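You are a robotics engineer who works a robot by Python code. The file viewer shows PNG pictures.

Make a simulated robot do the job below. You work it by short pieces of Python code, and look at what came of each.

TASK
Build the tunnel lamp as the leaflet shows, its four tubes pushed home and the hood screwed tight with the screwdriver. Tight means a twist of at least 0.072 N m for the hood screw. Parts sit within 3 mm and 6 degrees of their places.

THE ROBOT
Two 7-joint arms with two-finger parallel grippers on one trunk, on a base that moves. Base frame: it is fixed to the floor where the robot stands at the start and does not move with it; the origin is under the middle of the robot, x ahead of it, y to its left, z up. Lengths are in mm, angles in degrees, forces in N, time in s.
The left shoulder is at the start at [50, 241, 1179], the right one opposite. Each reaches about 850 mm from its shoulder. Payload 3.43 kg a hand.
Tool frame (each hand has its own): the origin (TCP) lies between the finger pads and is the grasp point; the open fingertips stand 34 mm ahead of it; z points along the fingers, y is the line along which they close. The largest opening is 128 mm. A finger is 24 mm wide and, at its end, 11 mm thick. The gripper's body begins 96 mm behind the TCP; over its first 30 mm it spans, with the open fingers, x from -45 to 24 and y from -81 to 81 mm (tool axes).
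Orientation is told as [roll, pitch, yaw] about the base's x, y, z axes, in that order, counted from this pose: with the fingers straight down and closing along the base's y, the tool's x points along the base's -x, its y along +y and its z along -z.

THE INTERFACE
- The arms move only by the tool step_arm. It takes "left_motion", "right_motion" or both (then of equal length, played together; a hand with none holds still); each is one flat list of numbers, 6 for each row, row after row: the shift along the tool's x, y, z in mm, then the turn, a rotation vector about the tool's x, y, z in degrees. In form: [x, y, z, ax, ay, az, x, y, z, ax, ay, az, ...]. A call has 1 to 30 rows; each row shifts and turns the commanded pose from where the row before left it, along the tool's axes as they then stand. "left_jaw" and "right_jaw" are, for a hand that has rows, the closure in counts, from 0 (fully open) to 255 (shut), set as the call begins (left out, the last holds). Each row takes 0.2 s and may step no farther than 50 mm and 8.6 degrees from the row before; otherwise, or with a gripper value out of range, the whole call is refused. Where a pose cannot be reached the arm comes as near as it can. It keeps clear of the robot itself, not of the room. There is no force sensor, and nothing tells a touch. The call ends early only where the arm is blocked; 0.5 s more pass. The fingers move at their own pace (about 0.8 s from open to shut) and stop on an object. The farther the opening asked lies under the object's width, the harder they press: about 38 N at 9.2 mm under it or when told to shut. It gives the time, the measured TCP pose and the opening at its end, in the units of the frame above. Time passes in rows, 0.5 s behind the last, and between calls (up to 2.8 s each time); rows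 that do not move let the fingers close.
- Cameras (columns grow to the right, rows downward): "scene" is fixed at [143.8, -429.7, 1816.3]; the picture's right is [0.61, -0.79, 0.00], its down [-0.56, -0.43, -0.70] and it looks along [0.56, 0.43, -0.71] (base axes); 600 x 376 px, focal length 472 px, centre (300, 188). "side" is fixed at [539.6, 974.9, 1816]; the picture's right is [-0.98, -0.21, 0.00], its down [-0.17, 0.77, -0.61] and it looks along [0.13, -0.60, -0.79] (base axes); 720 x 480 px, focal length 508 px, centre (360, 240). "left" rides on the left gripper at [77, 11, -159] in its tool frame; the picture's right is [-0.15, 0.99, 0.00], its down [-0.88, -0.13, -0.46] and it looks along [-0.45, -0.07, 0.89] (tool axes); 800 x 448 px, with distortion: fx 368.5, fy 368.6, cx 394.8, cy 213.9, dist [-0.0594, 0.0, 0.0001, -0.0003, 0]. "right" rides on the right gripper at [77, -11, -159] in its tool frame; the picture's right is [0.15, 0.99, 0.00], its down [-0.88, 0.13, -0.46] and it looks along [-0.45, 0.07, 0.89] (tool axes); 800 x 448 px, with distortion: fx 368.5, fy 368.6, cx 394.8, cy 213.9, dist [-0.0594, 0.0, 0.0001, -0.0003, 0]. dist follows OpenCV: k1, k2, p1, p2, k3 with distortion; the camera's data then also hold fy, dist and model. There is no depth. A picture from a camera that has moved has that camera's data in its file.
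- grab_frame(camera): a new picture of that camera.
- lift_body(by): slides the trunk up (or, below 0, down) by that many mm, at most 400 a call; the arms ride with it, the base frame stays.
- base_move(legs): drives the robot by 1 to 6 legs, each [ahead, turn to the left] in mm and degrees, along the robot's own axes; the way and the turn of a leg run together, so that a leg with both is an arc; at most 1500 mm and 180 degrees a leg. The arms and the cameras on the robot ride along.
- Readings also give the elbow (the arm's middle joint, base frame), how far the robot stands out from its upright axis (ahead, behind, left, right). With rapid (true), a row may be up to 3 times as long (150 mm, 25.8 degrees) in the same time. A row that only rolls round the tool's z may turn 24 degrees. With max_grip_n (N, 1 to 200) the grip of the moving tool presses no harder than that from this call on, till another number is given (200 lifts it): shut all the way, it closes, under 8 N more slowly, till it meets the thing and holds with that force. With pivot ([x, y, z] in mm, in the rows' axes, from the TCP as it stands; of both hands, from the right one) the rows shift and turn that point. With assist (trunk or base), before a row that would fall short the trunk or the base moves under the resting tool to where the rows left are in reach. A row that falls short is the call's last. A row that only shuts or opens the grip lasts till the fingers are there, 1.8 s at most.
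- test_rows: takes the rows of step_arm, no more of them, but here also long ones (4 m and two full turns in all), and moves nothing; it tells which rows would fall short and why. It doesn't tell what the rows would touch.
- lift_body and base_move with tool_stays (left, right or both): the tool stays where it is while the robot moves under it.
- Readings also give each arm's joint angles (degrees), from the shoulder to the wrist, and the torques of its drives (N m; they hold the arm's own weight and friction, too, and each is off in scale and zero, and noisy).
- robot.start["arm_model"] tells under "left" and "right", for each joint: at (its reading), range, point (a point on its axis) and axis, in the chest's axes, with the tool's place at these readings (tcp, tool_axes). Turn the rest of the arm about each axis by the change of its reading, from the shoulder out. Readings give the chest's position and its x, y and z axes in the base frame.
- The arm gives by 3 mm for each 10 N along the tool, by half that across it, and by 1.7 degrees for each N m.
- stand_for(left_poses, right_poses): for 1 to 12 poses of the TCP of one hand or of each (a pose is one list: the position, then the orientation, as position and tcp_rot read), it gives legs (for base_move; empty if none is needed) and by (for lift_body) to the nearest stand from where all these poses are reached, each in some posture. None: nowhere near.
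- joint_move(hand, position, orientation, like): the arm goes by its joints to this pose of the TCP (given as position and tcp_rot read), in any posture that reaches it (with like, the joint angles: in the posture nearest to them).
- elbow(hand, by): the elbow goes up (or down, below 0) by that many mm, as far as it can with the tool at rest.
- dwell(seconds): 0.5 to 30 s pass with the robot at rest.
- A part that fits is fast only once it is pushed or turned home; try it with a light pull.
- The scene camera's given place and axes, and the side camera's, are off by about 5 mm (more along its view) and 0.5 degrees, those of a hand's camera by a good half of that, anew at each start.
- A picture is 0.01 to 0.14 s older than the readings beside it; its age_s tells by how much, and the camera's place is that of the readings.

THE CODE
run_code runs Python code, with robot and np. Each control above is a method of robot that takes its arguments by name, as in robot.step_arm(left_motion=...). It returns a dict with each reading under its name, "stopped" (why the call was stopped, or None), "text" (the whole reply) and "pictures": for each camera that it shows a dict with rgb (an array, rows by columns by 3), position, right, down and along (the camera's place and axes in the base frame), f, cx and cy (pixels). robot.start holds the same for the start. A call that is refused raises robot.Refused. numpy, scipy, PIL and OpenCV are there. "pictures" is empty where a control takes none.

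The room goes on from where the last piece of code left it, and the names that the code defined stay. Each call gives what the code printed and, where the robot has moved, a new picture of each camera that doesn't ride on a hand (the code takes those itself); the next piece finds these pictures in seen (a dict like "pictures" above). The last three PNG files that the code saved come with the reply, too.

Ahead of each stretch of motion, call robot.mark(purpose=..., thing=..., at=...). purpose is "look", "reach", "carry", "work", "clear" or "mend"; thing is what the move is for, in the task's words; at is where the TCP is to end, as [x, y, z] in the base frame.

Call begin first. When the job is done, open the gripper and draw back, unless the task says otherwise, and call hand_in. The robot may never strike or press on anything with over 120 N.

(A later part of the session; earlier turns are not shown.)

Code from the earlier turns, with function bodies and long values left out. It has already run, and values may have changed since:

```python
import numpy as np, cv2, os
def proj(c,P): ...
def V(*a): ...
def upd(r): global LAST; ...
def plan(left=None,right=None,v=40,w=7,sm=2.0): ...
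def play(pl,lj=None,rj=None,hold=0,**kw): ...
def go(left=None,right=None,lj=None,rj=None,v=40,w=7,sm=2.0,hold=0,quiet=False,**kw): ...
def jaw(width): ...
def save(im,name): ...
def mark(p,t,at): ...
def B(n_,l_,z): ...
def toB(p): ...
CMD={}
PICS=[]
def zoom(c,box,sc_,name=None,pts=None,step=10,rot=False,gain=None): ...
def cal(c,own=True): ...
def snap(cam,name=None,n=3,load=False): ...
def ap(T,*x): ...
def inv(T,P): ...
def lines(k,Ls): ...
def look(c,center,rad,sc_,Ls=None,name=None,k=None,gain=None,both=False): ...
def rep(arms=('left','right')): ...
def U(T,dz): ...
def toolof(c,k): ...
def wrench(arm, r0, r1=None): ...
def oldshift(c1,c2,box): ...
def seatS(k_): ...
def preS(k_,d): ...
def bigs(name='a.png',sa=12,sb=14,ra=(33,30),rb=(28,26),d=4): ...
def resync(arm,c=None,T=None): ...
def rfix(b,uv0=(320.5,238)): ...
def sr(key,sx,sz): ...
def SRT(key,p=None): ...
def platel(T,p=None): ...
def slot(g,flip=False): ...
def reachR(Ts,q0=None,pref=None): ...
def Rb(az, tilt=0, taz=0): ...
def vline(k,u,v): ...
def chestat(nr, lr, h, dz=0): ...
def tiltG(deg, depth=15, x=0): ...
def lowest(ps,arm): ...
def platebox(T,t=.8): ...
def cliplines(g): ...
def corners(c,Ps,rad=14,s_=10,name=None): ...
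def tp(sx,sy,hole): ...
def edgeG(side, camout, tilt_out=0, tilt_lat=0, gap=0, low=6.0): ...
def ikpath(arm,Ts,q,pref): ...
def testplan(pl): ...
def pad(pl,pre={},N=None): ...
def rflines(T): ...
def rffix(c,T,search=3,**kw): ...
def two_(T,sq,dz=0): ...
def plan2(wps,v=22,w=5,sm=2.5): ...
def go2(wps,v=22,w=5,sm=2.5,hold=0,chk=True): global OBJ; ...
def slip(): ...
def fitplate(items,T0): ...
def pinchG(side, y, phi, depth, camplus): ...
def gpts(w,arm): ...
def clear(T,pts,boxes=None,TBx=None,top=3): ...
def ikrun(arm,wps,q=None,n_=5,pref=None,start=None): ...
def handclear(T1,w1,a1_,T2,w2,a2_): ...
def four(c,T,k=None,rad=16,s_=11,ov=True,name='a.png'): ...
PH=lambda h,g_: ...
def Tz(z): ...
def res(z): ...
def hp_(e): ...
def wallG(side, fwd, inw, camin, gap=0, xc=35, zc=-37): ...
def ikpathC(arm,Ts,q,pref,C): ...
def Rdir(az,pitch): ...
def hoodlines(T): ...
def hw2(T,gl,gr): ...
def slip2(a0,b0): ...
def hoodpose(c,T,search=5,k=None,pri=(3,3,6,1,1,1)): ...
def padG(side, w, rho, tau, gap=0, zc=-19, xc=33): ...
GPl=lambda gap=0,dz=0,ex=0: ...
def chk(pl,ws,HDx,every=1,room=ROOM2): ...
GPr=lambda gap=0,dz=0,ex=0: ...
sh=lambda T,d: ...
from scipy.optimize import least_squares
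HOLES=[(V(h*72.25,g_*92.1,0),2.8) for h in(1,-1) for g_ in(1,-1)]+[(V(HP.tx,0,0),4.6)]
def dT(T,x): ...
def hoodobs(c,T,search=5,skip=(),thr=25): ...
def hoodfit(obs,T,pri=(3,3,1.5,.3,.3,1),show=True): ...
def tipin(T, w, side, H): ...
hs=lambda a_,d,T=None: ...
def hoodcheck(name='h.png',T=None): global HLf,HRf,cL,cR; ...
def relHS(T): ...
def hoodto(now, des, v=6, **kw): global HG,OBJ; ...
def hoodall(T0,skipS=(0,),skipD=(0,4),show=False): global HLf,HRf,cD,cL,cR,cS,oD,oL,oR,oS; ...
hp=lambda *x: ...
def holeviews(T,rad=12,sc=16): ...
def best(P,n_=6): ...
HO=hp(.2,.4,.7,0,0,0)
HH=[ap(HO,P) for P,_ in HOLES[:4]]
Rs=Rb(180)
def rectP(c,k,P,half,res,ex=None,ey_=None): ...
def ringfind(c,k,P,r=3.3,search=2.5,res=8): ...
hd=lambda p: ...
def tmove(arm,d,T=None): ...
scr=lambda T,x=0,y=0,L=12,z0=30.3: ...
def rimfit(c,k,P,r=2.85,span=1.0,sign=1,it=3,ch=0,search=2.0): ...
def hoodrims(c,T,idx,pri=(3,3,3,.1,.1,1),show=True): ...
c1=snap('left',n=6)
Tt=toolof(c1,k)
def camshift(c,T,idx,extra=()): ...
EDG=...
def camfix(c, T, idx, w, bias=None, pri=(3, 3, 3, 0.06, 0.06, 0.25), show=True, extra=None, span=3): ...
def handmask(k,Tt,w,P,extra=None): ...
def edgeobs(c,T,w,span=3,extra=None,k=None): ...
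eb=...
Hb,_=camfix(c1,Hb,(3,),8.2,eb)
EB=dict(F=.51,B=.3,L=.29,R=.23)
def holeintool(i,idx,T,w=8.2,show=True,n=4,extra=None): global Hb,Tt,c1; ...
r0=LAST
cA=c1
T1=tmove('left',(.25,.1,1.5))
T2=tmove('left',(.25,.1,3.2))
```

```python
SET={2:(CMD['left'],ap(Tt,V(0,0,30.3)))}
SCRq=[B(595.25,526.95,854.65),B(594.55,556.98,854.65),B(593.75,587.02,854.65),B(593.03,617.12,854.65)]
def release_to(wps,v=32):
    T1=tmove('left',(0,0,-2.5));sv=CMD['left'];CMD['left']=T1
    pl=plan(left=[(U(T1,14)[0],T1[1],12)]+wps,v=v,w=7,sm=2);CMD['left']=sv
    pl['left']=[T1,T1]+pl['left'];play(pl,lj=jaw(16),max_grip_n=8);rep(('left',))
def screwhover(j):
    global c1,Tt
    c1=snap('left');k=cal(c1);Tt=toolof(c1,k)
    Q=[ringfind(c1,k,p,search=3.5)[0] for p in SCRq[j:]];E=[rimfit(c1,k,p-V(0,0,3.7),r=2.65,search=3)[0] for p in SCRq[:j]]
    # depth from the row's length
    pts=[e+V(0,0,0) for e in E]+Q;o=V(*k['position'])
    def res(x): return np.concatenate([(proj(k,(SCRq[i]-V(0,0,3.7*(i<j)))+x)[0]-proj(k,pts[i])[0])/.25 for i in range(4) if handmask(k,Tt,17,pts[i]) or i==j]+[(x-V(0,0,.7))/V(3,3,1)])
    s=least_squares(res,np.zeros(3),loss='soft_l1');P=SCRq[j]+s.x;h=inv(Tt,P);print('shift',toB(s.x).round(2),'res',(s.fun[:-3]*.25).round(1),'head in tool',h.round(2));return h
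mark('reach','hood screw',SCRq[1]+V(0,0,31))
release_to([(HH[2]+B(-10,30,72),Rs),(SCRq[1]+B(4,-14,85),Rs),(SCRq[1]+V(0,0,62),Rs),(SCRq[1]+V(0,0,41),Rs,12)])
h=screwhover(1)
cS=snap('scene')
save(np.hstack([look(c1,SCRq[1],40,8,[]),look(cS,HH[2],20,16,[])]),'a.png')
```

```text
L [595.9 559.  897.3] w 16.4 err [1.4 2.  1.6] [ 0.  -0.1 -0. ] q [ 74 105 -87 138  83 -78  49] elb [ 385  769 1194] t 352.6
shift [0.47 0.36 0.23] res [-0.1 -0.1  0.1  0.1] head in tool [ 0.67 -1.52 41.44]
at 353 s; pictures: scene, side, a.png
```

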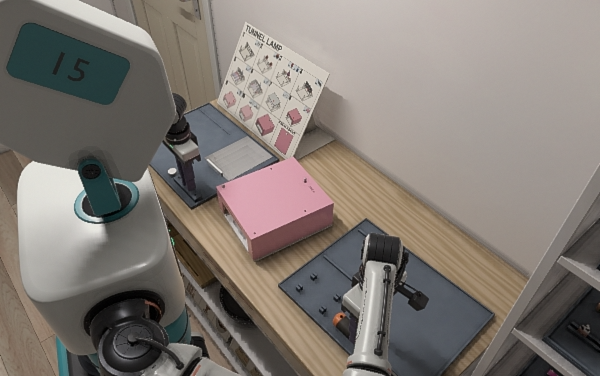

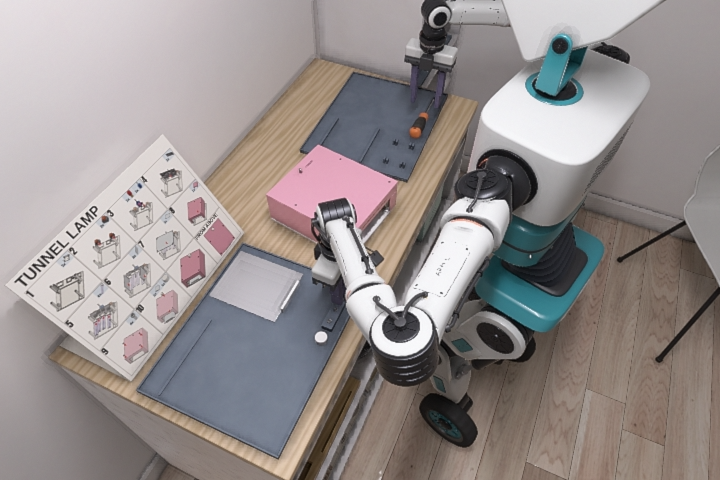

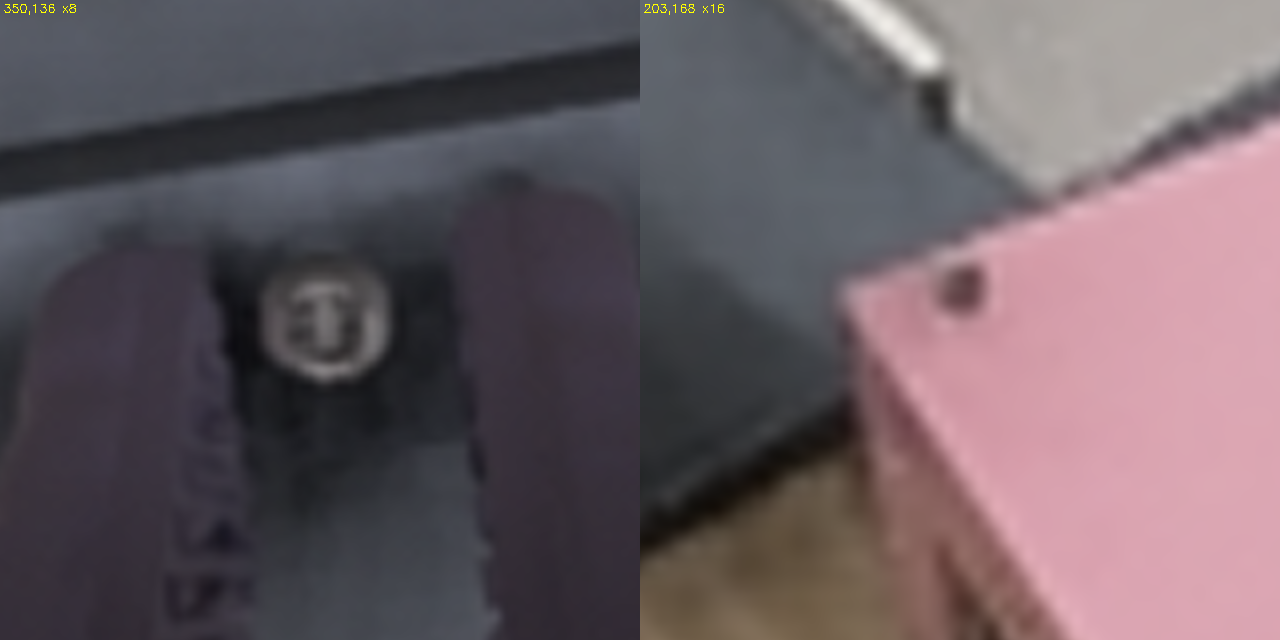

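```python
def pinch(h):
    global c1,Tt
    r0=LAST;dz=h[2]-30.3+.9
    play({'left':[tmove('left',(h[0]*.7,h[1]*.7,dz*.3)),tmove('left',(h[0],h[1],dz*.7)),tmove('left',(h[0],h[1],dz*.93)),tmove('left',(h[0],h[1],dz))]})
    f=wrench('left',r0);print('press',f[:3])
    dz2=0 if f[2]>1.6 else .8
    play({'left':[tmove('left',(0,0,dz2))]*5},lj=255,max_grip_n=8);rep(('left',));print('press',wrench('left',r0)[:3])
    c1=snap('left');k=cal(c1);Tt=toolof(c1,k);s_=inv(Tt,ringfind(c1,k,ap(Tt,V(0,0,30.3)))[0]);print('head',s_.round(2));return s_,abs(LAST['left_grip_width']-8.2)<.5
def carry_screw(i,via=()):
    mark('carry','hood screw',HH[i]+V(0,0,39))
    T=CMD['left'];go(left=[(U(T,8)[0],Rs,5),(U(T,24)[0],Rs,14),(T[0]+B(6,-14,95),Rs)]+[(p,Rs) for p in via]+[(HH[i]+V(0,0,72),Rs),(HH[i]+V(0,0,63),Rs,10)],v=32,sm=2)
s_,ok=pinch(h)
if ok:
    carry_screw(0,[B(690,475,1005)])
    c1=snap('left',n=6);k=cal(c1);Tt=toolof(c1,k)
    zoom(c1,(0,0,800,448),1.6,'h.png',pts=lines(k,hoodlines(HO)))
    save(np.hstack([look(c1,ap(Tt,V(0,0,50)),30,12,[]),look(c1,ap(Tt,V(0,0,50)),30,12,scr(Tt)+hoodlines(HO)[-5:])]),'a.png')
```

```text
press [-0.9 -0.   3.2]
L [595.3 557.  886.4] w 8.4 err [1.5 1.5 2.8] [ 0.  -0.1 -0. ] q [ 73 104 -88 138  82 -77  49] elb [ 391  766 1192] t 355.8
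press [0.4 0.2 3.8]
head [ 1.    0.12 30.3 ]
L [782.6 414.8 989.8] w 8.4 err [0.  2.6 0.5] [ 0.  0. -0.] q [  85   57  -75  100   89 -101   58] elb [ 607  650 1170] t 359.3
at 359 s; pictures: scene, side, h.png, a.png
```

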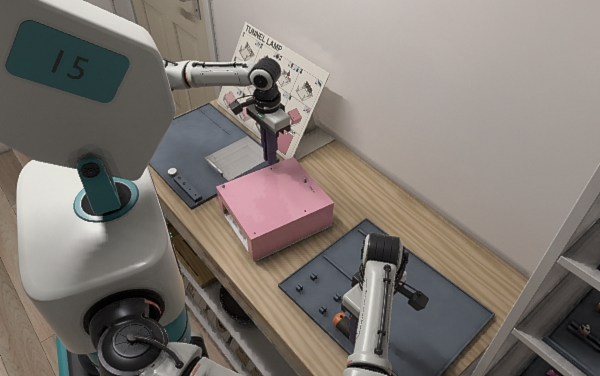

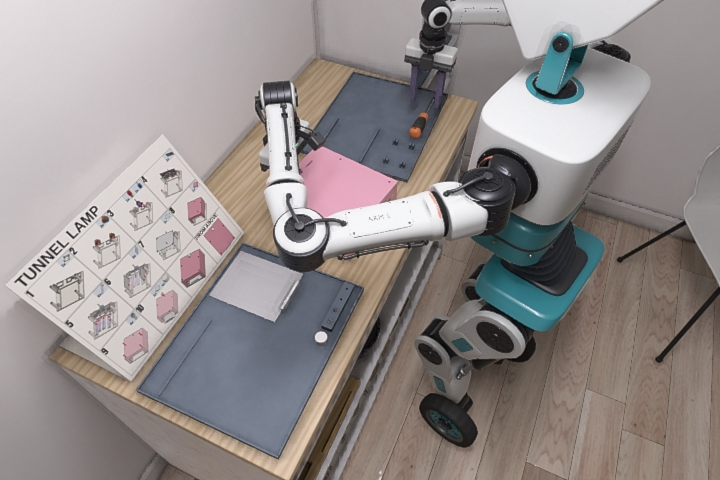

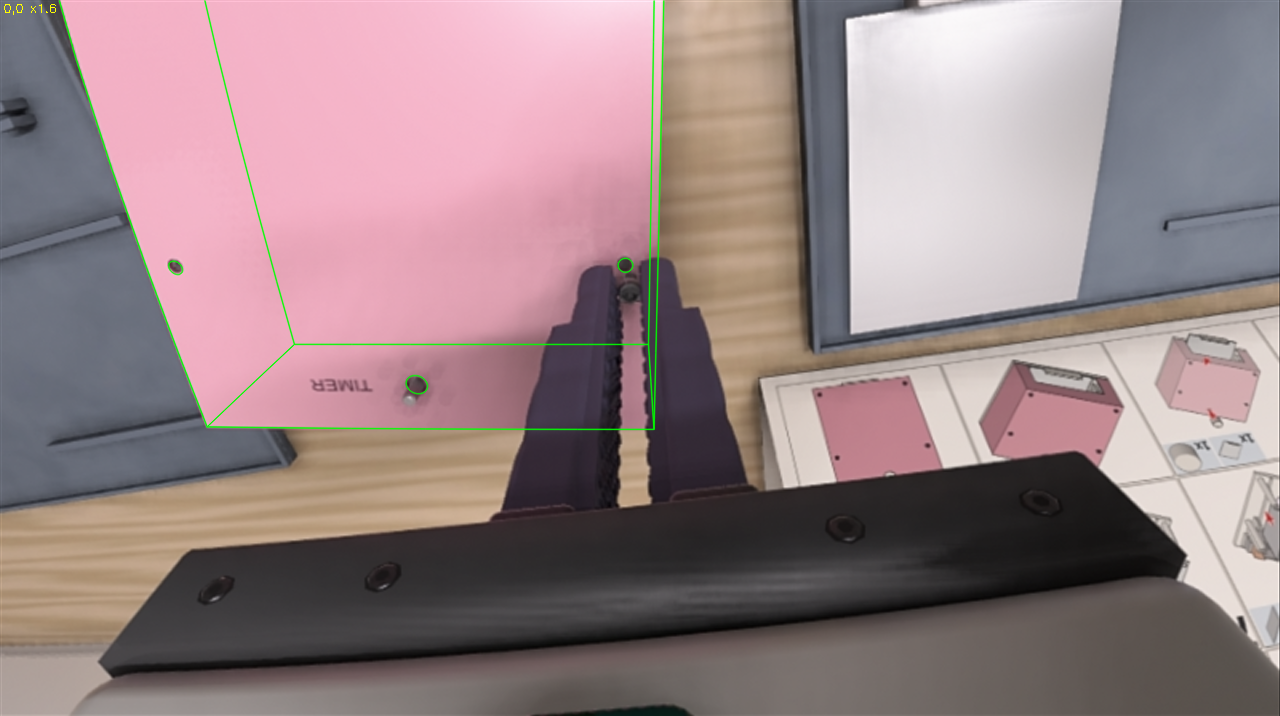

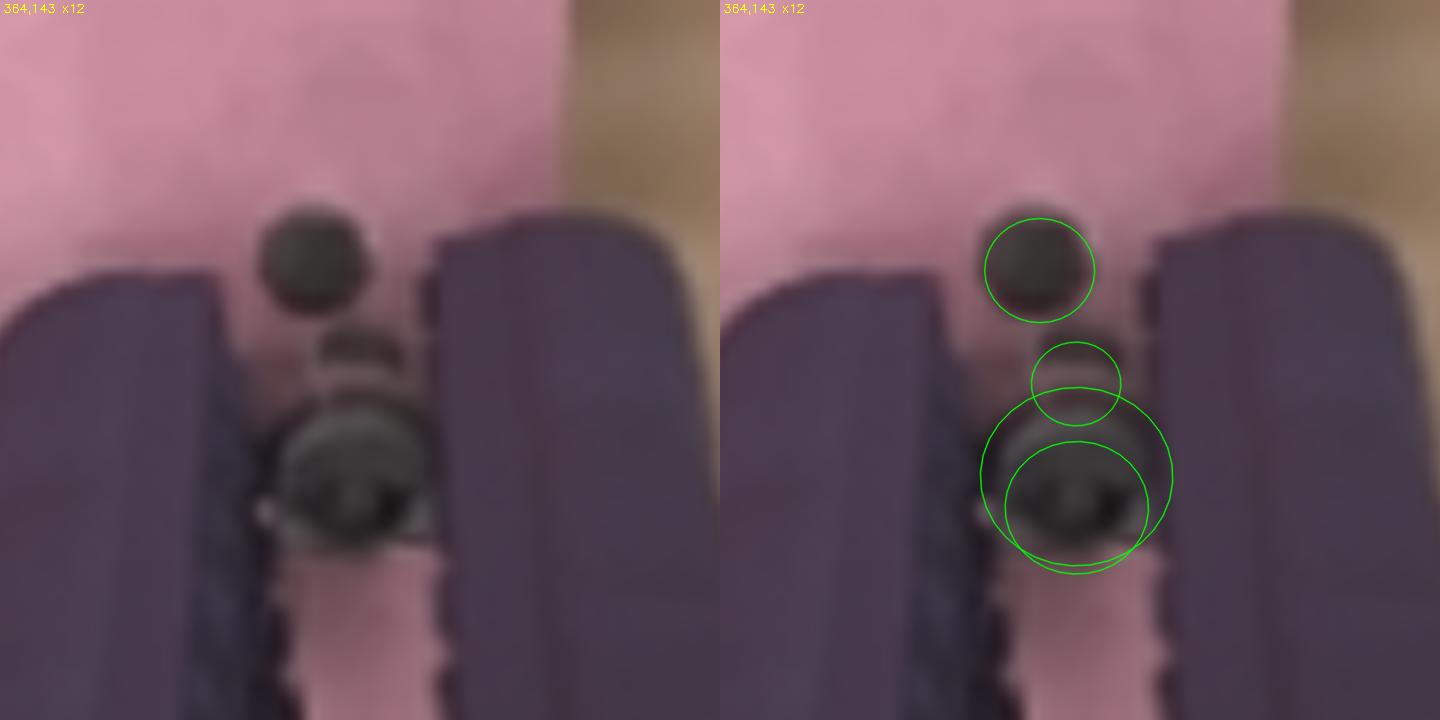

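```python
cH=c1
Ha=HO
for _ in range(3): Ha,eb=camfix(cH,Ha,(0,1),8.2,EB if _==0 else eb,show=_==2)
print(eb);EB=dict(eb)
h=inv(toolof(cH,cal(cH)),ap(Ha,HOLES[0][0]));print(h.round(2))
S=V(.85,.25)
d=h[:2]+V(0,-.3)-S
go(left=[tmove('left',(d[0],d[1],6)),tmove('left',(d[0],d[1],h[2]-48.5))],v=8,sm=2)
h=holeintool(0,(1,),Ha)
save(np.hstack([look(c1,ap(Tt,V(0,0,46)),22,16,[],gain=(10,200)),look(c1,ap(Tt,V(0,0,46)),22,16,scr(Tt,*S)+hoodlines(Hb),gain=(10,200))]),'a.png')
```

```text
dx [-0.03  0.01 -0.04  0.01 -0.01 -0.03] [(0, [0.0, 0.0]), (1, [-0.1, 0.2])] {'L': (13, -0.0, 0.06), 'R': (14, 0.01, 0.06), 'B': (14, 0.07, 0.43)}
{'F': 0.51, 'B': 0.76, 'L': 0.21, 'R': 0.040000000000000015}
[ 0.25 -2.17 63.77]
L [784.6 411.8 975.4] w 8.4 err [1.5 2.2 1.4] [ 0.  -0.1 -0. ] q [  83   57  -75  100   88 -100   57] elb [ 609  651 1164] t 360.4
dx [-0.03 -0.02  0.02  0.01 -0.01  0.02] [(1, [-0.1, 0.3])] {'L': (13, -0.01, 0.05), 'R': (14, 0.02, 0.06), 'B': (14, 0.08, 0.12)}
hole in tool [ 2.24  0.2  48.76] tilt [-0.04 -0.15]
at 360 s; pictures: scene, side, a.png
```

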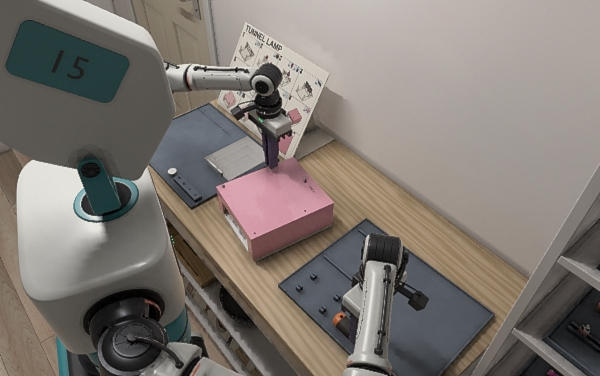

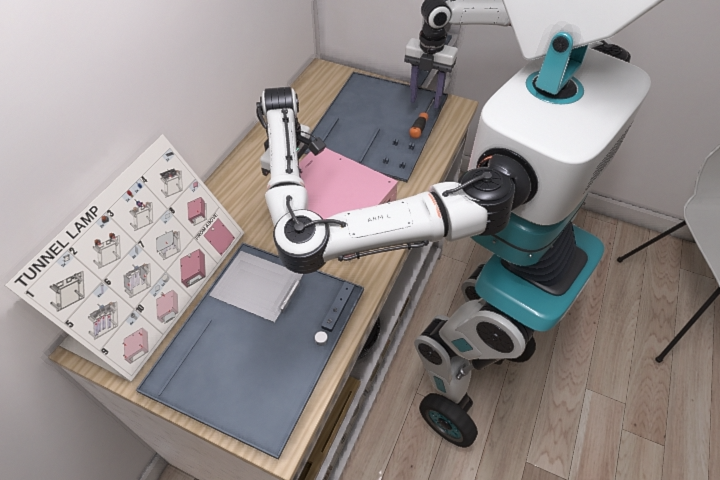

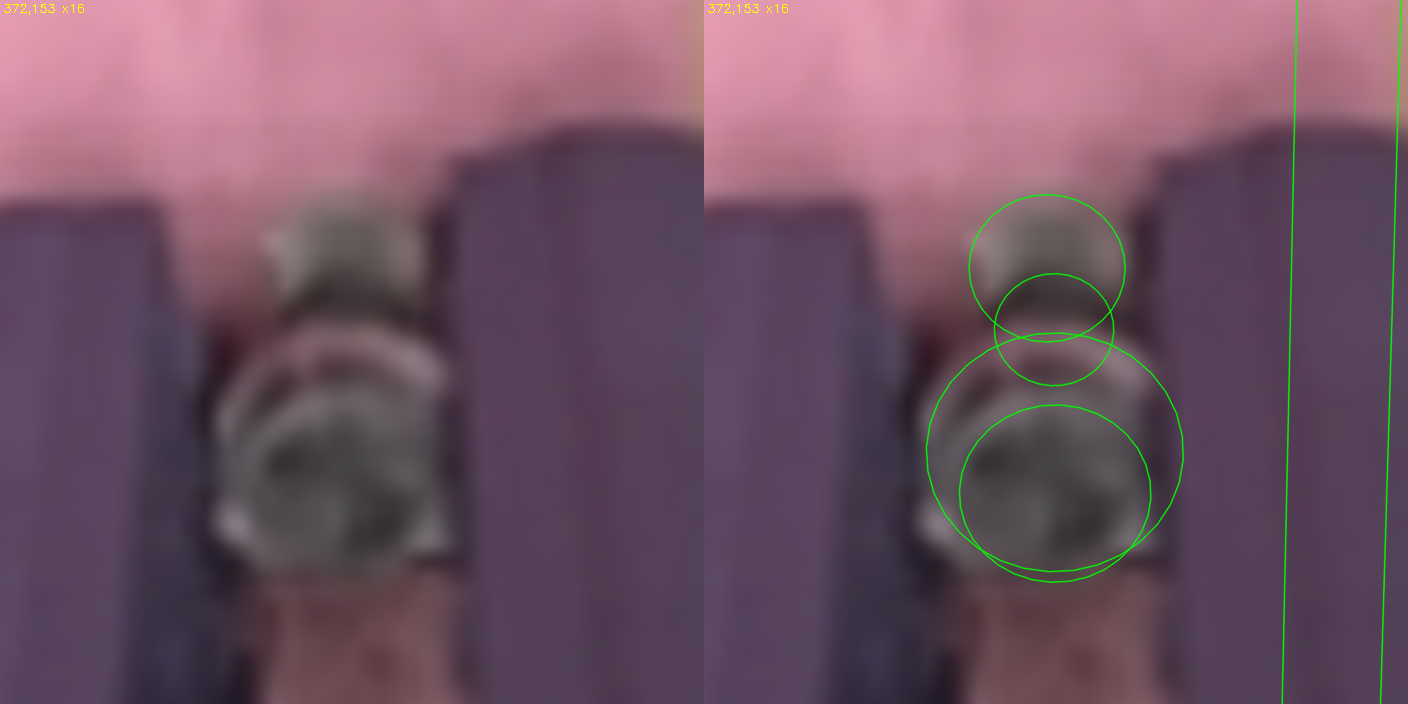

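```python
def insert(i,idx,h,S,T,bore=V(0,-.15)):
    global cA
    r0=LAST;cA=c1;d=h[:2]+bore-S;z=h[2]
    play({'left':[tmove('left',(d[0],d[1],max(z-47.5,0))),tmove('left',(d[0],d[1],z-46.5)),tmove('left',(d[0],d[1],z-44.3))]});f=wrench('left',r0);print('f',f[:3])
    h=holeintool(i,idx,T,show=False)
    d=h[:2]+bore-S;print('left to trim',d.round(2))
    if f[2]>2.5 or np.abs(d).max()>1.2: return False
    z=h[2];play({'left':[tmove('left',(d[0]*.9,d[1]*.9,.7)),tmove('left',(d[0],d[1],(z-37.6)*.45)),tmove('left',(d[0],d[1],(z-37.6)*.8)),tmove('left',(d[0],d[1],z-37.6))]});f=wrench('left',r0);print('f',f[:3])
    h=holeintool(i,idx,T,show=False);print('head shift px',oldshift(cA,c1,(387,178,401,192)))
    SET[i]=(CMD['left'],ap(Tt,V(S[0],S[1],30.3)))
    save(np.hstack([look(cA,ap(toolof(cA,cal(cA)),V(0,0,40)),22,14,[],gain=(10,200)),look(c1,ap(Tt,V(0,0,40)),22,14,[],gain=(10,200))]),'a.png')
    return h[2]<39.6
print(insert(0,(1,),h,S,Ha))
```

```text
f [-2.   1.1 -0.1]
hole in tool [ 0.5   0.88 44.22] tilt [-0.   -0.12]
left to trim [-0.35  0.48]
f [0.1 2.3 3.7]
hole in tool [ 1.47  0.12 38.37] tilt [-0.01 -0.07]
head shift px (array([0.06, 0.44], dtype=float32), 0.55)
True
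at 362 s; pictures: scene, side, a.png
```

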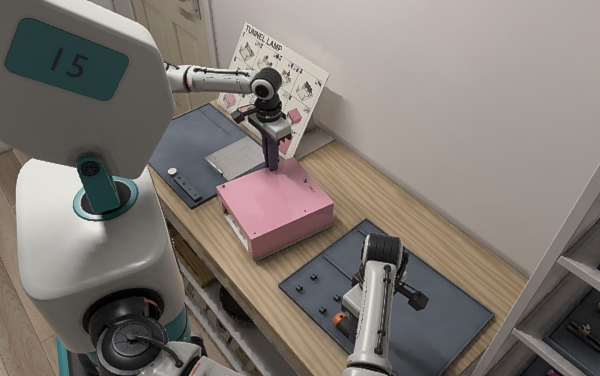

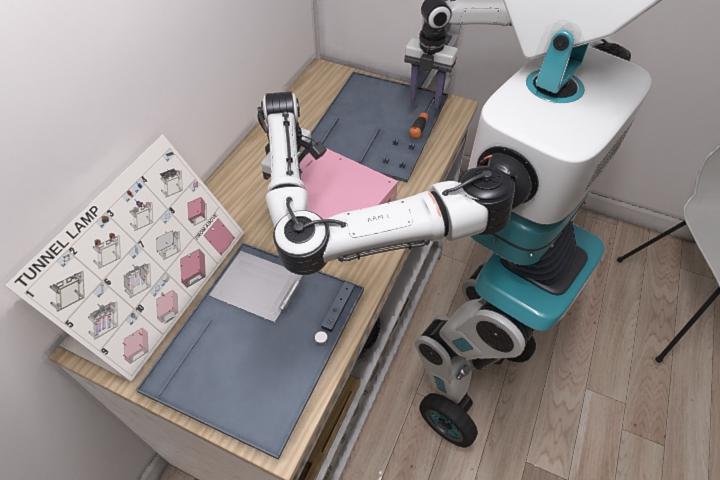

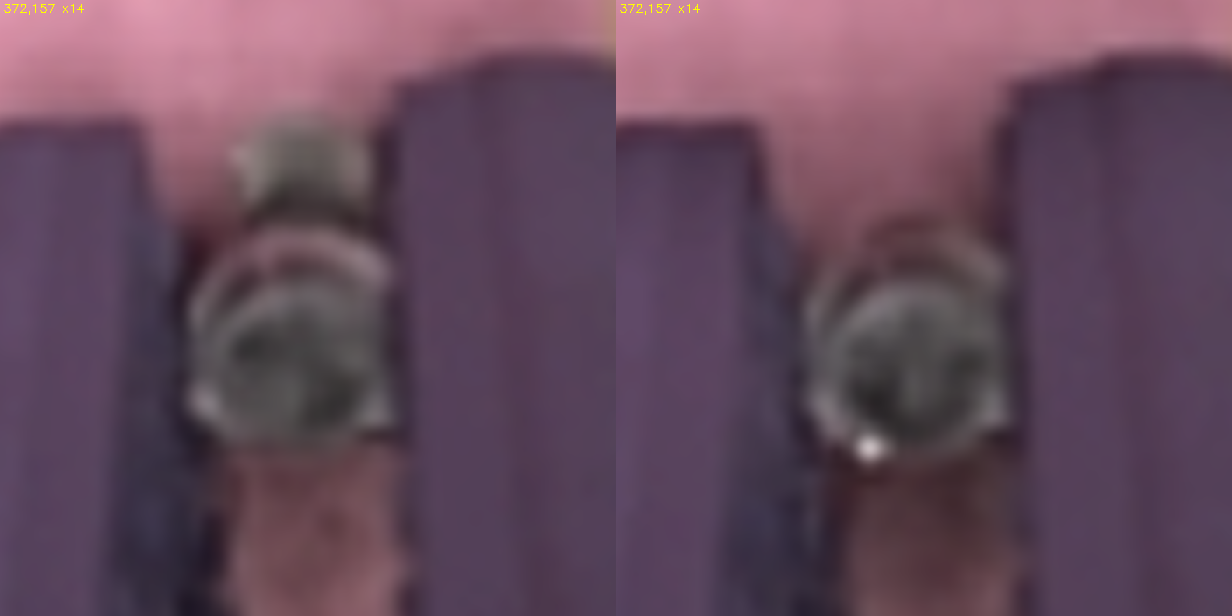

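```python
def release_to(wps,v=32,un=1.0):
    T1=tmove('left',(0,0,-un));sv=CMD['left'];CMD['left']=T1
    pl=plan(left=[(U(T1,14)[0],T1[1],12)]+wps,v=v,w=7,sm=2);CMD['left']=sv
    pl['left']=[T1,T1]+pl['left'];play(pl,lj=jaw(16),max_grip_n=8);rep(('left',))
mark('reach','hood screw',SCRq[2]+V(0,0,31))
release_to([(HH[0]+B(-15,20,72),Rs),(SCRq[2]+B(25,-25,100),Rs),(SCRq[2]+V(0,0,62),Rs),(SCRq[2]+V(0,0,41),Rs,12)],v=36)
h=screwhover(2)
cS=snap('scene')
save(np.hstack([look(c1,SCRq[2],40,8,[]),look(cS,HH[0],20,16,[])]),'a.png')
```

```text
L [595.1 587.9 896.1] w 16.3 err [1.3 0.9 0.5] [ 0.1 -0.2  0.1] q [ 72 110 -86 136  85 -76  42] elb [ 360  766 1203] t 365.7
shift [0.73 0.17 0.41] res [-0.   0.2  0.  -0.2] head in tool [ 0.54 -0.42 41.12]
at 366 s; pictures: scene, side, a.png
```

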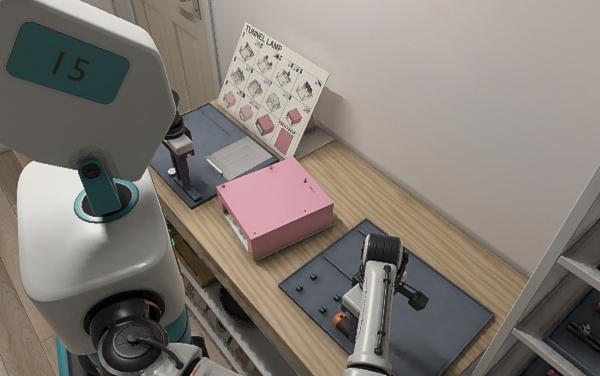

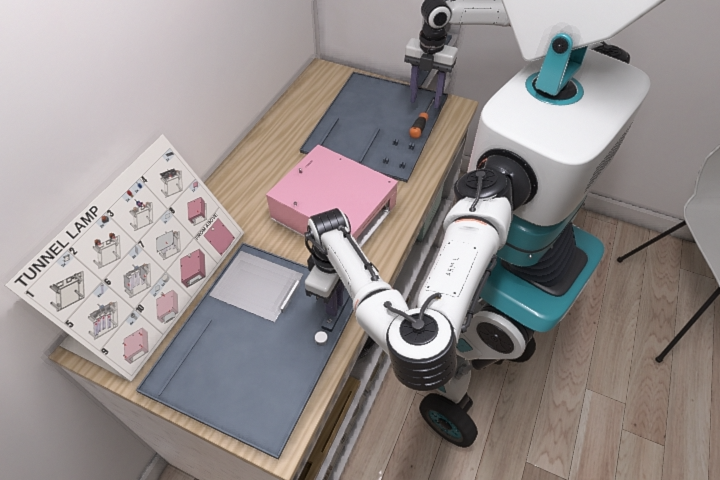

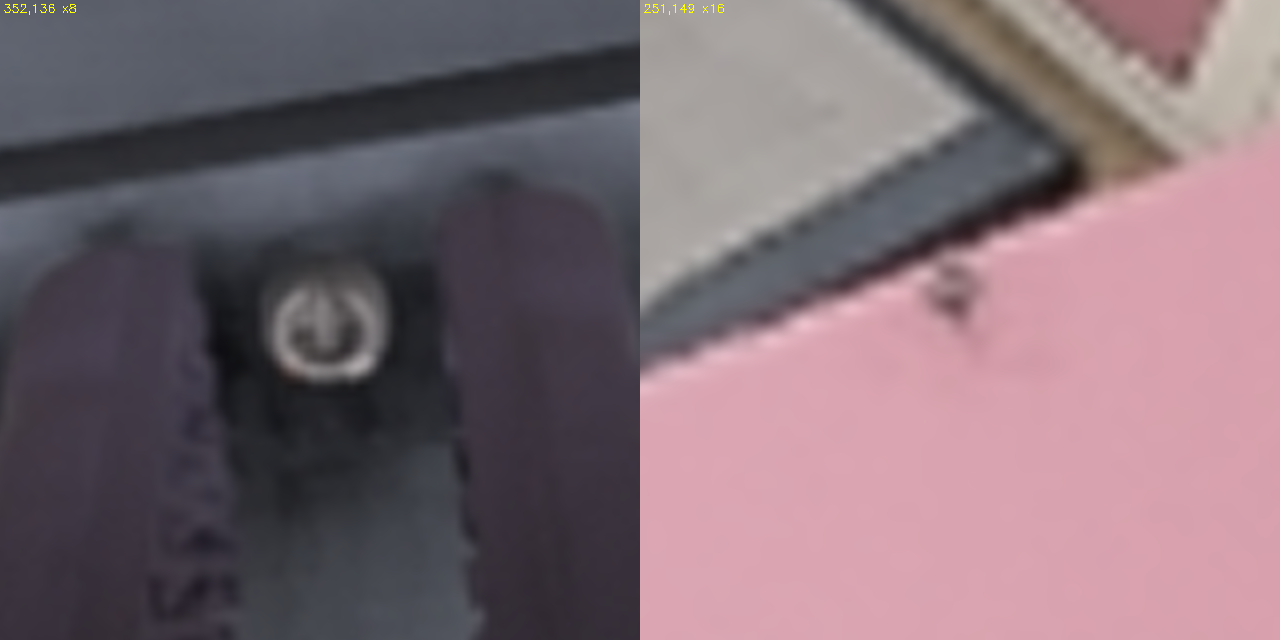

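```python
s_,ok=pinch(h+V(.5,0,0))
def hoverview():
    global c1,Tt,cH
    c1=cH=snap('left',n=6);k=cal(c1);Tt=toolof(c1,k)
    zoom(c1,(0,0,800,448),1.2,'h.png',pts=lines(k,hoodlines(HO)))
    save(np.hstack([look(c1,ap(Tt,V(0,0,50)),30,10,[]),look(c1,ap(Tt,V(0,0,50)),30,10,scr(Tt,*s_[:2])+hoodlines(HO)[-5:])]),'a.png')
if ok:
    carry_screw(1,[B(655,465,1012),B(735,280,1006)]);hoverview()
```

```text
press [-1.9  1.4  6.1]
L [594.8 586.5 885.8] w 8.4 err [ 2.1 -0.1  1.9] [ 0.  -0.1 -0. ] q [ 75 109 -92 135  82 -75  42] elb [ 365  764 1203] t 368.7
press [0.5 1.2 5.7]
head [-0.5 -0.  30.3]
L [755.6 231.9 991.9] w 8.4 err [0.1 1.9 2.6] [ 0.1 -0.1  0. ] q [  87   29  -77   92   88 -101   77] elb [ 671  513 1168] t 373.0
at 373 s; pictures: scene, side, h.png, a.png
```

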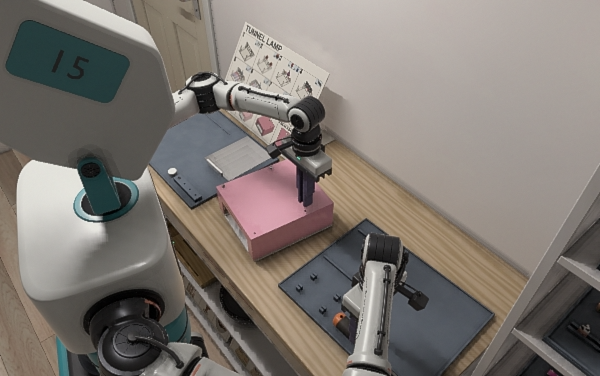

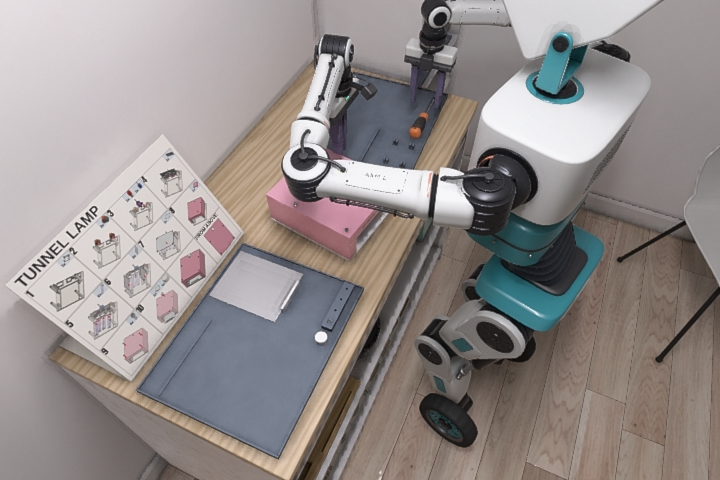

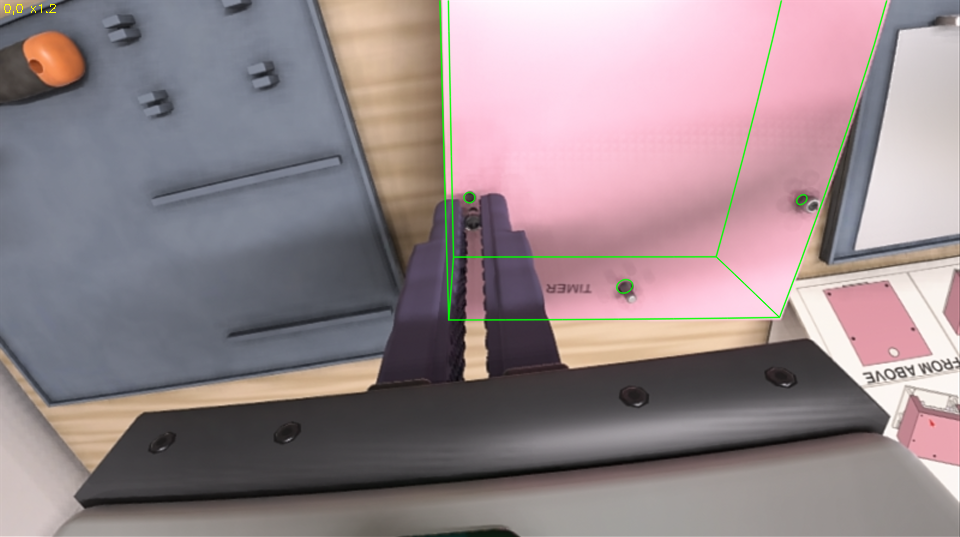

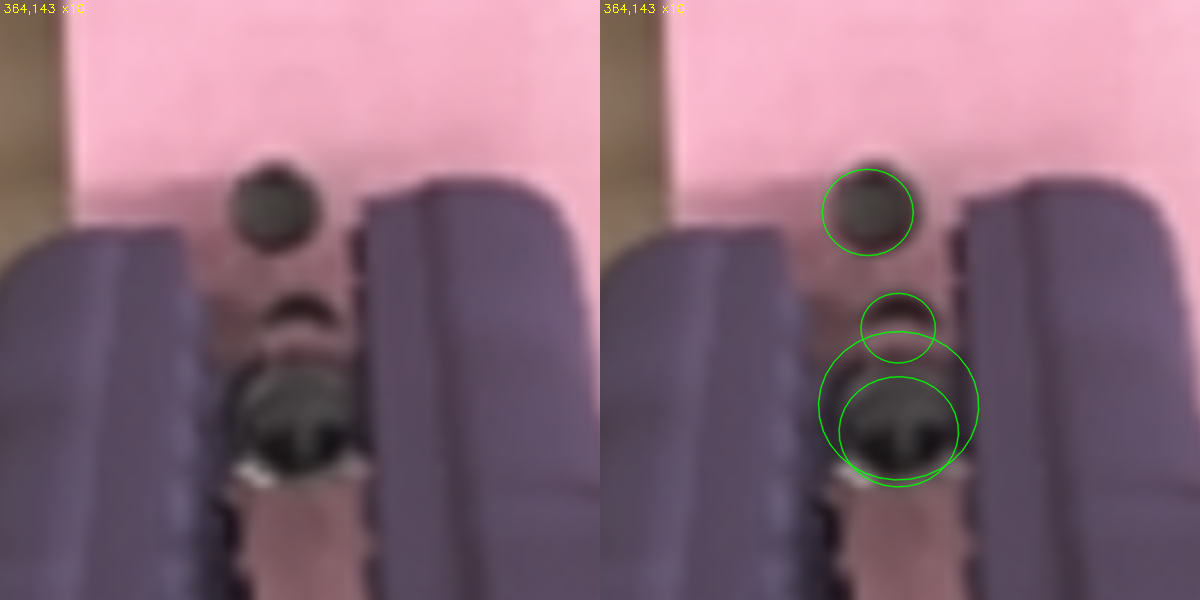

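```python
def tohole(i,idx,S,pre=1.0):
    global Ha,EB
    Ha=HO
    for _ in range(3): Ha,eb=camfix(cH,Ha,(i,)+idx,8.2,EB if _==0 else eb,show=_==2)
    print(eb);EB=dict(eb)
    h=inv(toolof(cH,cal(cH)),ap(Ha,HOLES[i][0]));print(h.round(2))
    d=h[:2]+V(pre,-.15)-S
    go(left=[tmove('left',(d[0],d[1],6)),tmove('left',(d[0],d[1],h[2]-48.5))],v=8,sm=2)
    return holeintool(i,idx,Ha)
S=V(-.55,.15);h=tohole(1,(),S)
if np.abs(h[:2]-S).max()<2.5 and h[2]>47: print(insert(1,(),h,S,Ha))
```

```text
dx [ 0.03  0.03 -0.03  0.   -0.02 -0.02] [(1, [-0.0, 0.1])] {'L': (14, -0.02, 0.08), 'R': (14, 0.02, 0.07), 'B': (14, -0.03, 0.21)}
{'F': 0.51, 'B': 0.6499999999999999, 'L': 0.19, 'R': 0.10000000000000002}
[ 0.5  -1.34 64.6 ]
L [753.2 230.6 975.7] w 8.4 err [-0.3  2.2  2.5] [ 0.  -0.2 -0. ] q [  85   29  -78   92   86 -100   78] elb [ 673  513 1160] t 374.1
dx [-0.   -0.   -0.01  0.    0.   -0.01] [] {'L': (14, 0.02, 0.17), 'R': (13, 0.0, 0.08)}
hole in tool [-1.93  0.49 48.7 ] tilt [0.02 0.04]
f [ 1.6  0.6 -1.2]
hole in tool [ 0.3   0.26 43.08] tilt [ 0.   -0.02]
left to trim [ 0.85 -0.04]
f [0.5 0.3 7.8]
hole in tool [-0.19  0.69 42.64] tilt [-0.09  0.29]
head shift px (array([-0.01,  0.09], dtype=float32), 0.89)
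False
at 376 s; pictures: scene, side, a.png
```

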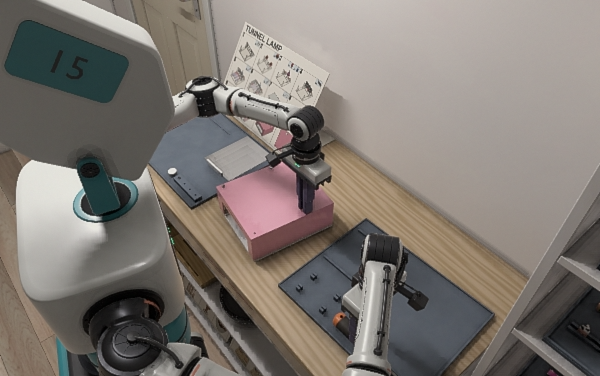

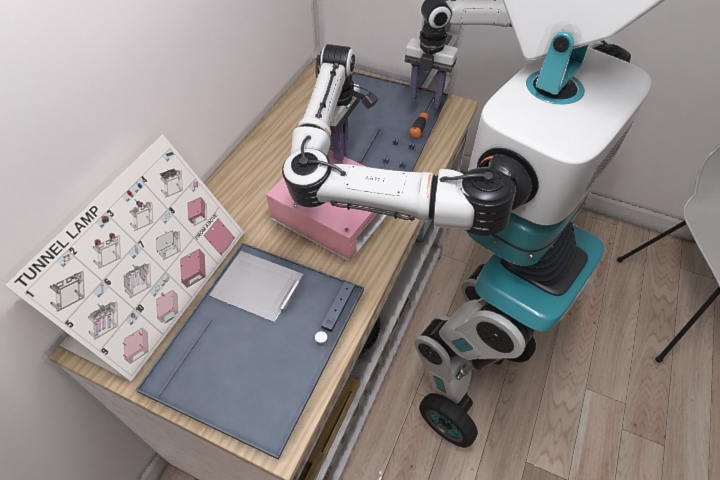

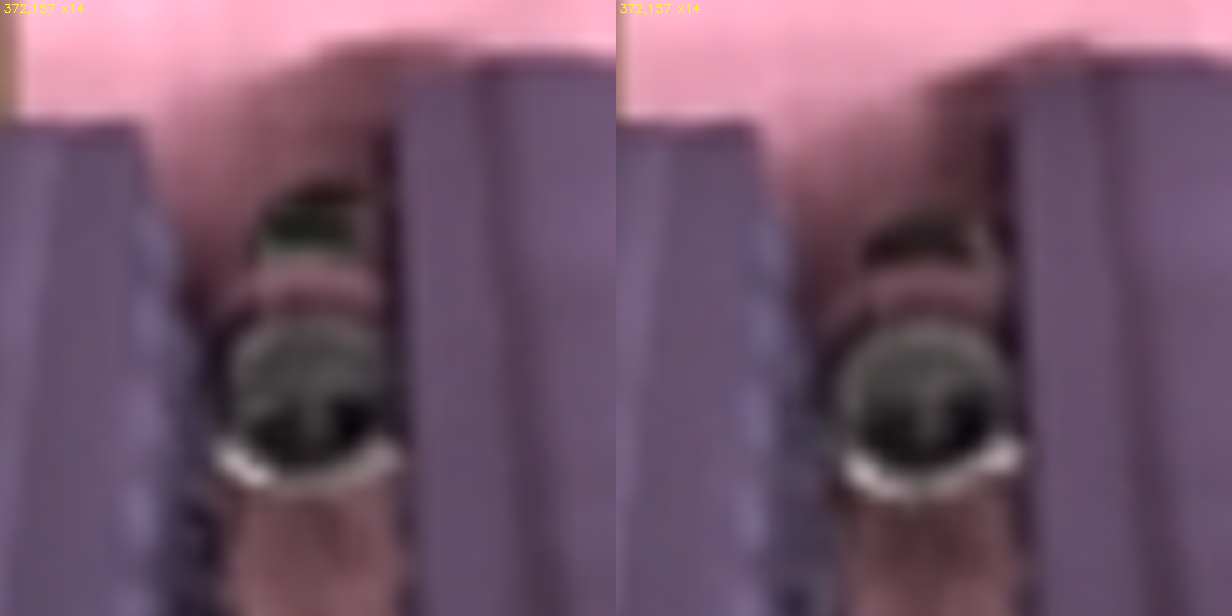

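```python
hov=[c_ for c_ in PICS[-70:] if c_['rgb'].shape[1]==800 and c_.get('load')==False]
def findhov(i):
    out=[]
    for c_ in PICS[-70:]:
        if c_['rgb'].shape[1]!=800: continue
        try: h_=inv(toolof(c_,cal(c_)),HH[i])
        except Exception: continue
        if abs(h_[0])<6 and abs(h_[1])<6: out.append((c_,h_))
    return out
rows=[]
for i in(2,0,1):
    ims=[]
    L_=findhov(i);L_=[x for x in L_ if x[1][2]>58][-1:]+[x for x in L_ if x[1][2]<58][:3]
    for c_,h_ in L_:
        k=cal(c_);Hx,_=camfix(c_,HO,(i,) if h_[2]>58 else (),8.2,show=False);P=ap(Hx,HOLES[i][0])
        im,g=rectP(c_,k,P,5,36,ex=B(0,1,0),ey_=B(1,0,0));lo,hi=np.percentile(im[100:260,100:260],[0,100]);im=np.clip((im-lo*.8)*255/(hi*1.1-lo*.8),0,255).astype(np.uint8).copy()
        cv2.circle(im,(180,180),int(2.9*36),(0,255,0),1);cv2.putText(im,f'{i} z{h_[2]:.0f}',(3,14),0,.5,(255,255,0),1);ims.append(im)
    while len(ims)<4: ims.append(ims[0]*0)
    rows.append(np.hstack(ims))
save(np.vstack(rows),'a.png')
```

```text
at 376 s; pictures: a.png
```

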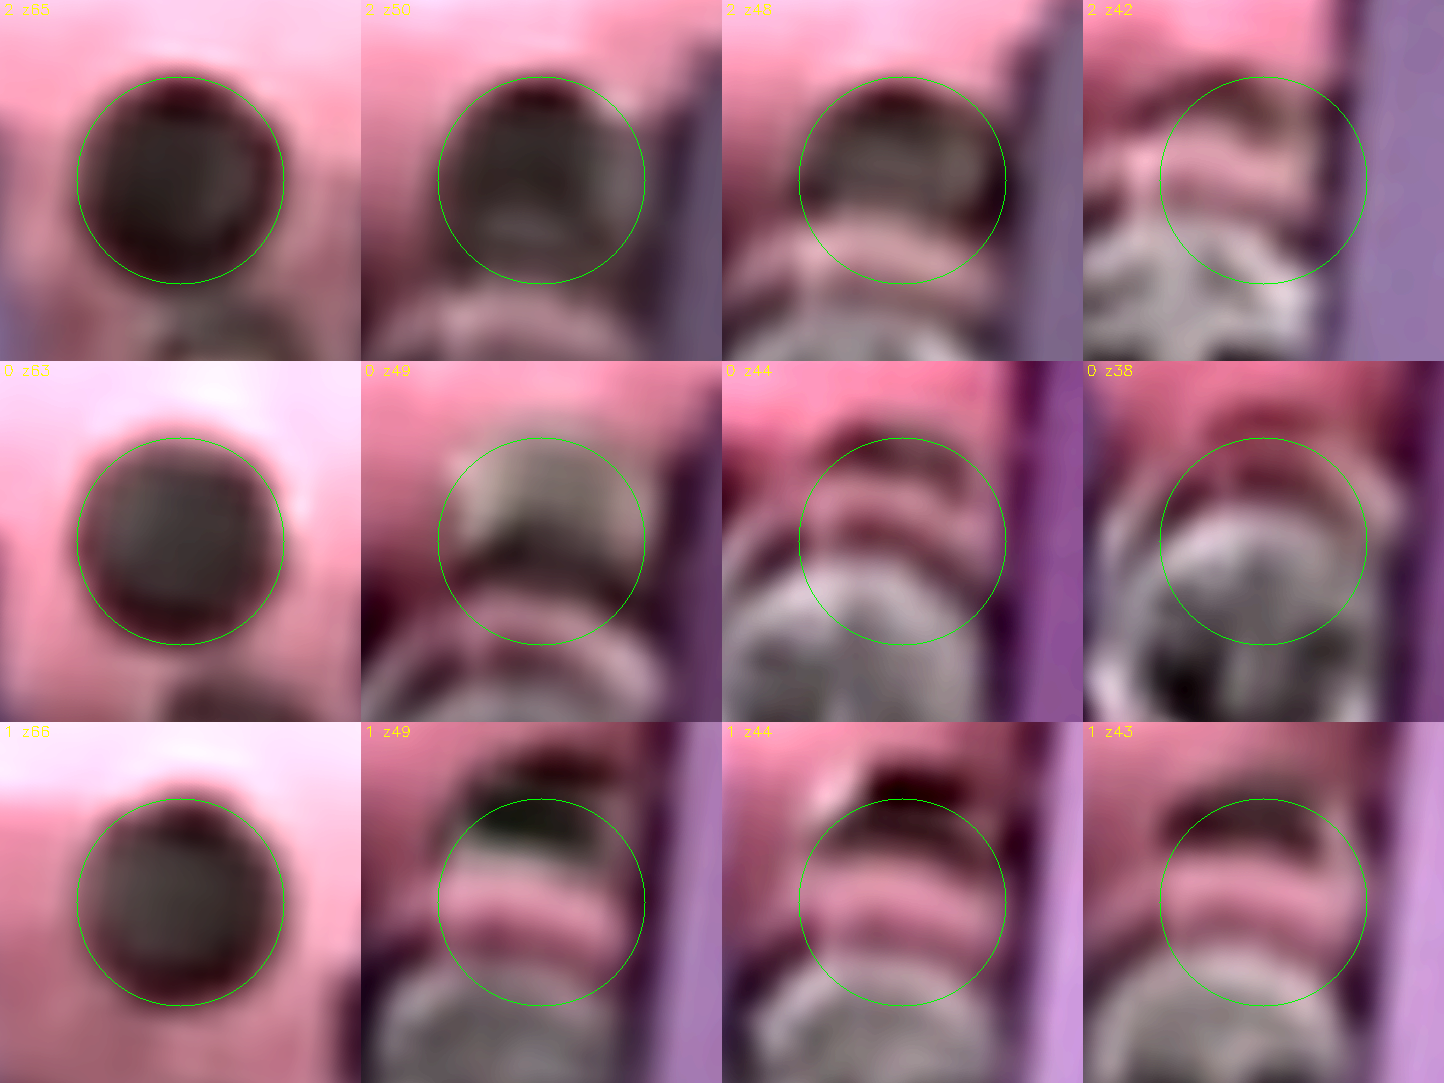

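```python
def edgeobs(c,T,w,span=3,extra=None,k=None):
    k=k or cal(c);Tt=toolof(c,k);rgb=c['rgb'].astype(np.float32);G=rgb[...,0]*.6+rgb[...,2]*.6-rgb[...,1]*.3;out=[]
    for nm,(a,b,nv) in EDG.items():
        Ln=np.linalg.norm(b-a);dirv=(b-a)/Ln;got=[]
        for t in np.r_[2.5,4,5.5,7,np.arange(10,Ln-9,6),Ln-7,Ln-5.5,Ln-4,Ln-2.5]:
            P=a+dirv*t
            if not all(handmask(k,Tt,w,ap(T,P+nv*s_+dirv*d_),extra) for s_,d_ in((-2.5,-1),(2.5,1),(-2.5,1),(2.5,-1))): continue
            ss=np.arange(-span,span+.01,.05);pts=(P+nv*ss[None,:,None]+dirv*np.linspace(-1,1,5)[:,None,None]).reshape(-1,3);uv=proj(k,T[0]+pts@T[1].T).reshape(5,-1,2).astype(np.float32)
            pr=cv2.remap(G,uv[...,0],uv[...,1],cv2.INTER_CUBIC).mean(0);D=-cv2.GaussianBlur(np.gradient(pr)[None],(15,1),3.5)[0];i=D.argmax()
            if D[i]>.2 and 3<i<len(ss)-4: got.append((nm,proj(k,ap(T,P+nv*ss[i]))[0]))
        if len(got)>14: got=[got[j] for j in np.linspace(0,len(got)-1,14).round().astype(int)]
        out+=got
    return out
for c_,h_ in findhov(1):
    Hx,_=camfix(c_,Ha,(),8.2,show=False);Hx,_=camfix(c_,Hx,(),8.2,span=2);print('   ',inv(toolof(c_,cal(c_)),ap(Hx,HOLES[1][0])).round(2))
zoom(c1,(330,130,720,310),4,'a.png',pts=lines(cal(c1),hoodlines(Hx)))
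```

```text
dx [-0.   -0.01 -0.    0.   -0.01  0.01] [] {'L': (14, -0.01, 0.28), 'R': (14, -0.0, 0.07), 'B': (14, -0.1, 0.21)}
    [ 0.29 -1.32 64.6 ]
dx [-0.    0.01 -0.01  0.    0.01 -0.  ] [] {'L': (14, 0.01, 0.17), 'R': (13, 0.01, 0.08)}
    [-1.93  0.5  48.71]
dx [ 0.   -0.   -0.01  0.   -0.    0.02] [] {'L': (14, -0.01, 0.17), 'R': (13, -0.0, 0.05)}
    [ 0.21  0.3  43.09]
dx [-0.   -0.01 -0.03  0.   -0.    0.02] [] {'L': (14, -0.02, 0.2), 'R': (13, -0.0, 0.05)}
    [-0.23  0.7  42.64]
at 376 s; pictures: a.png
```

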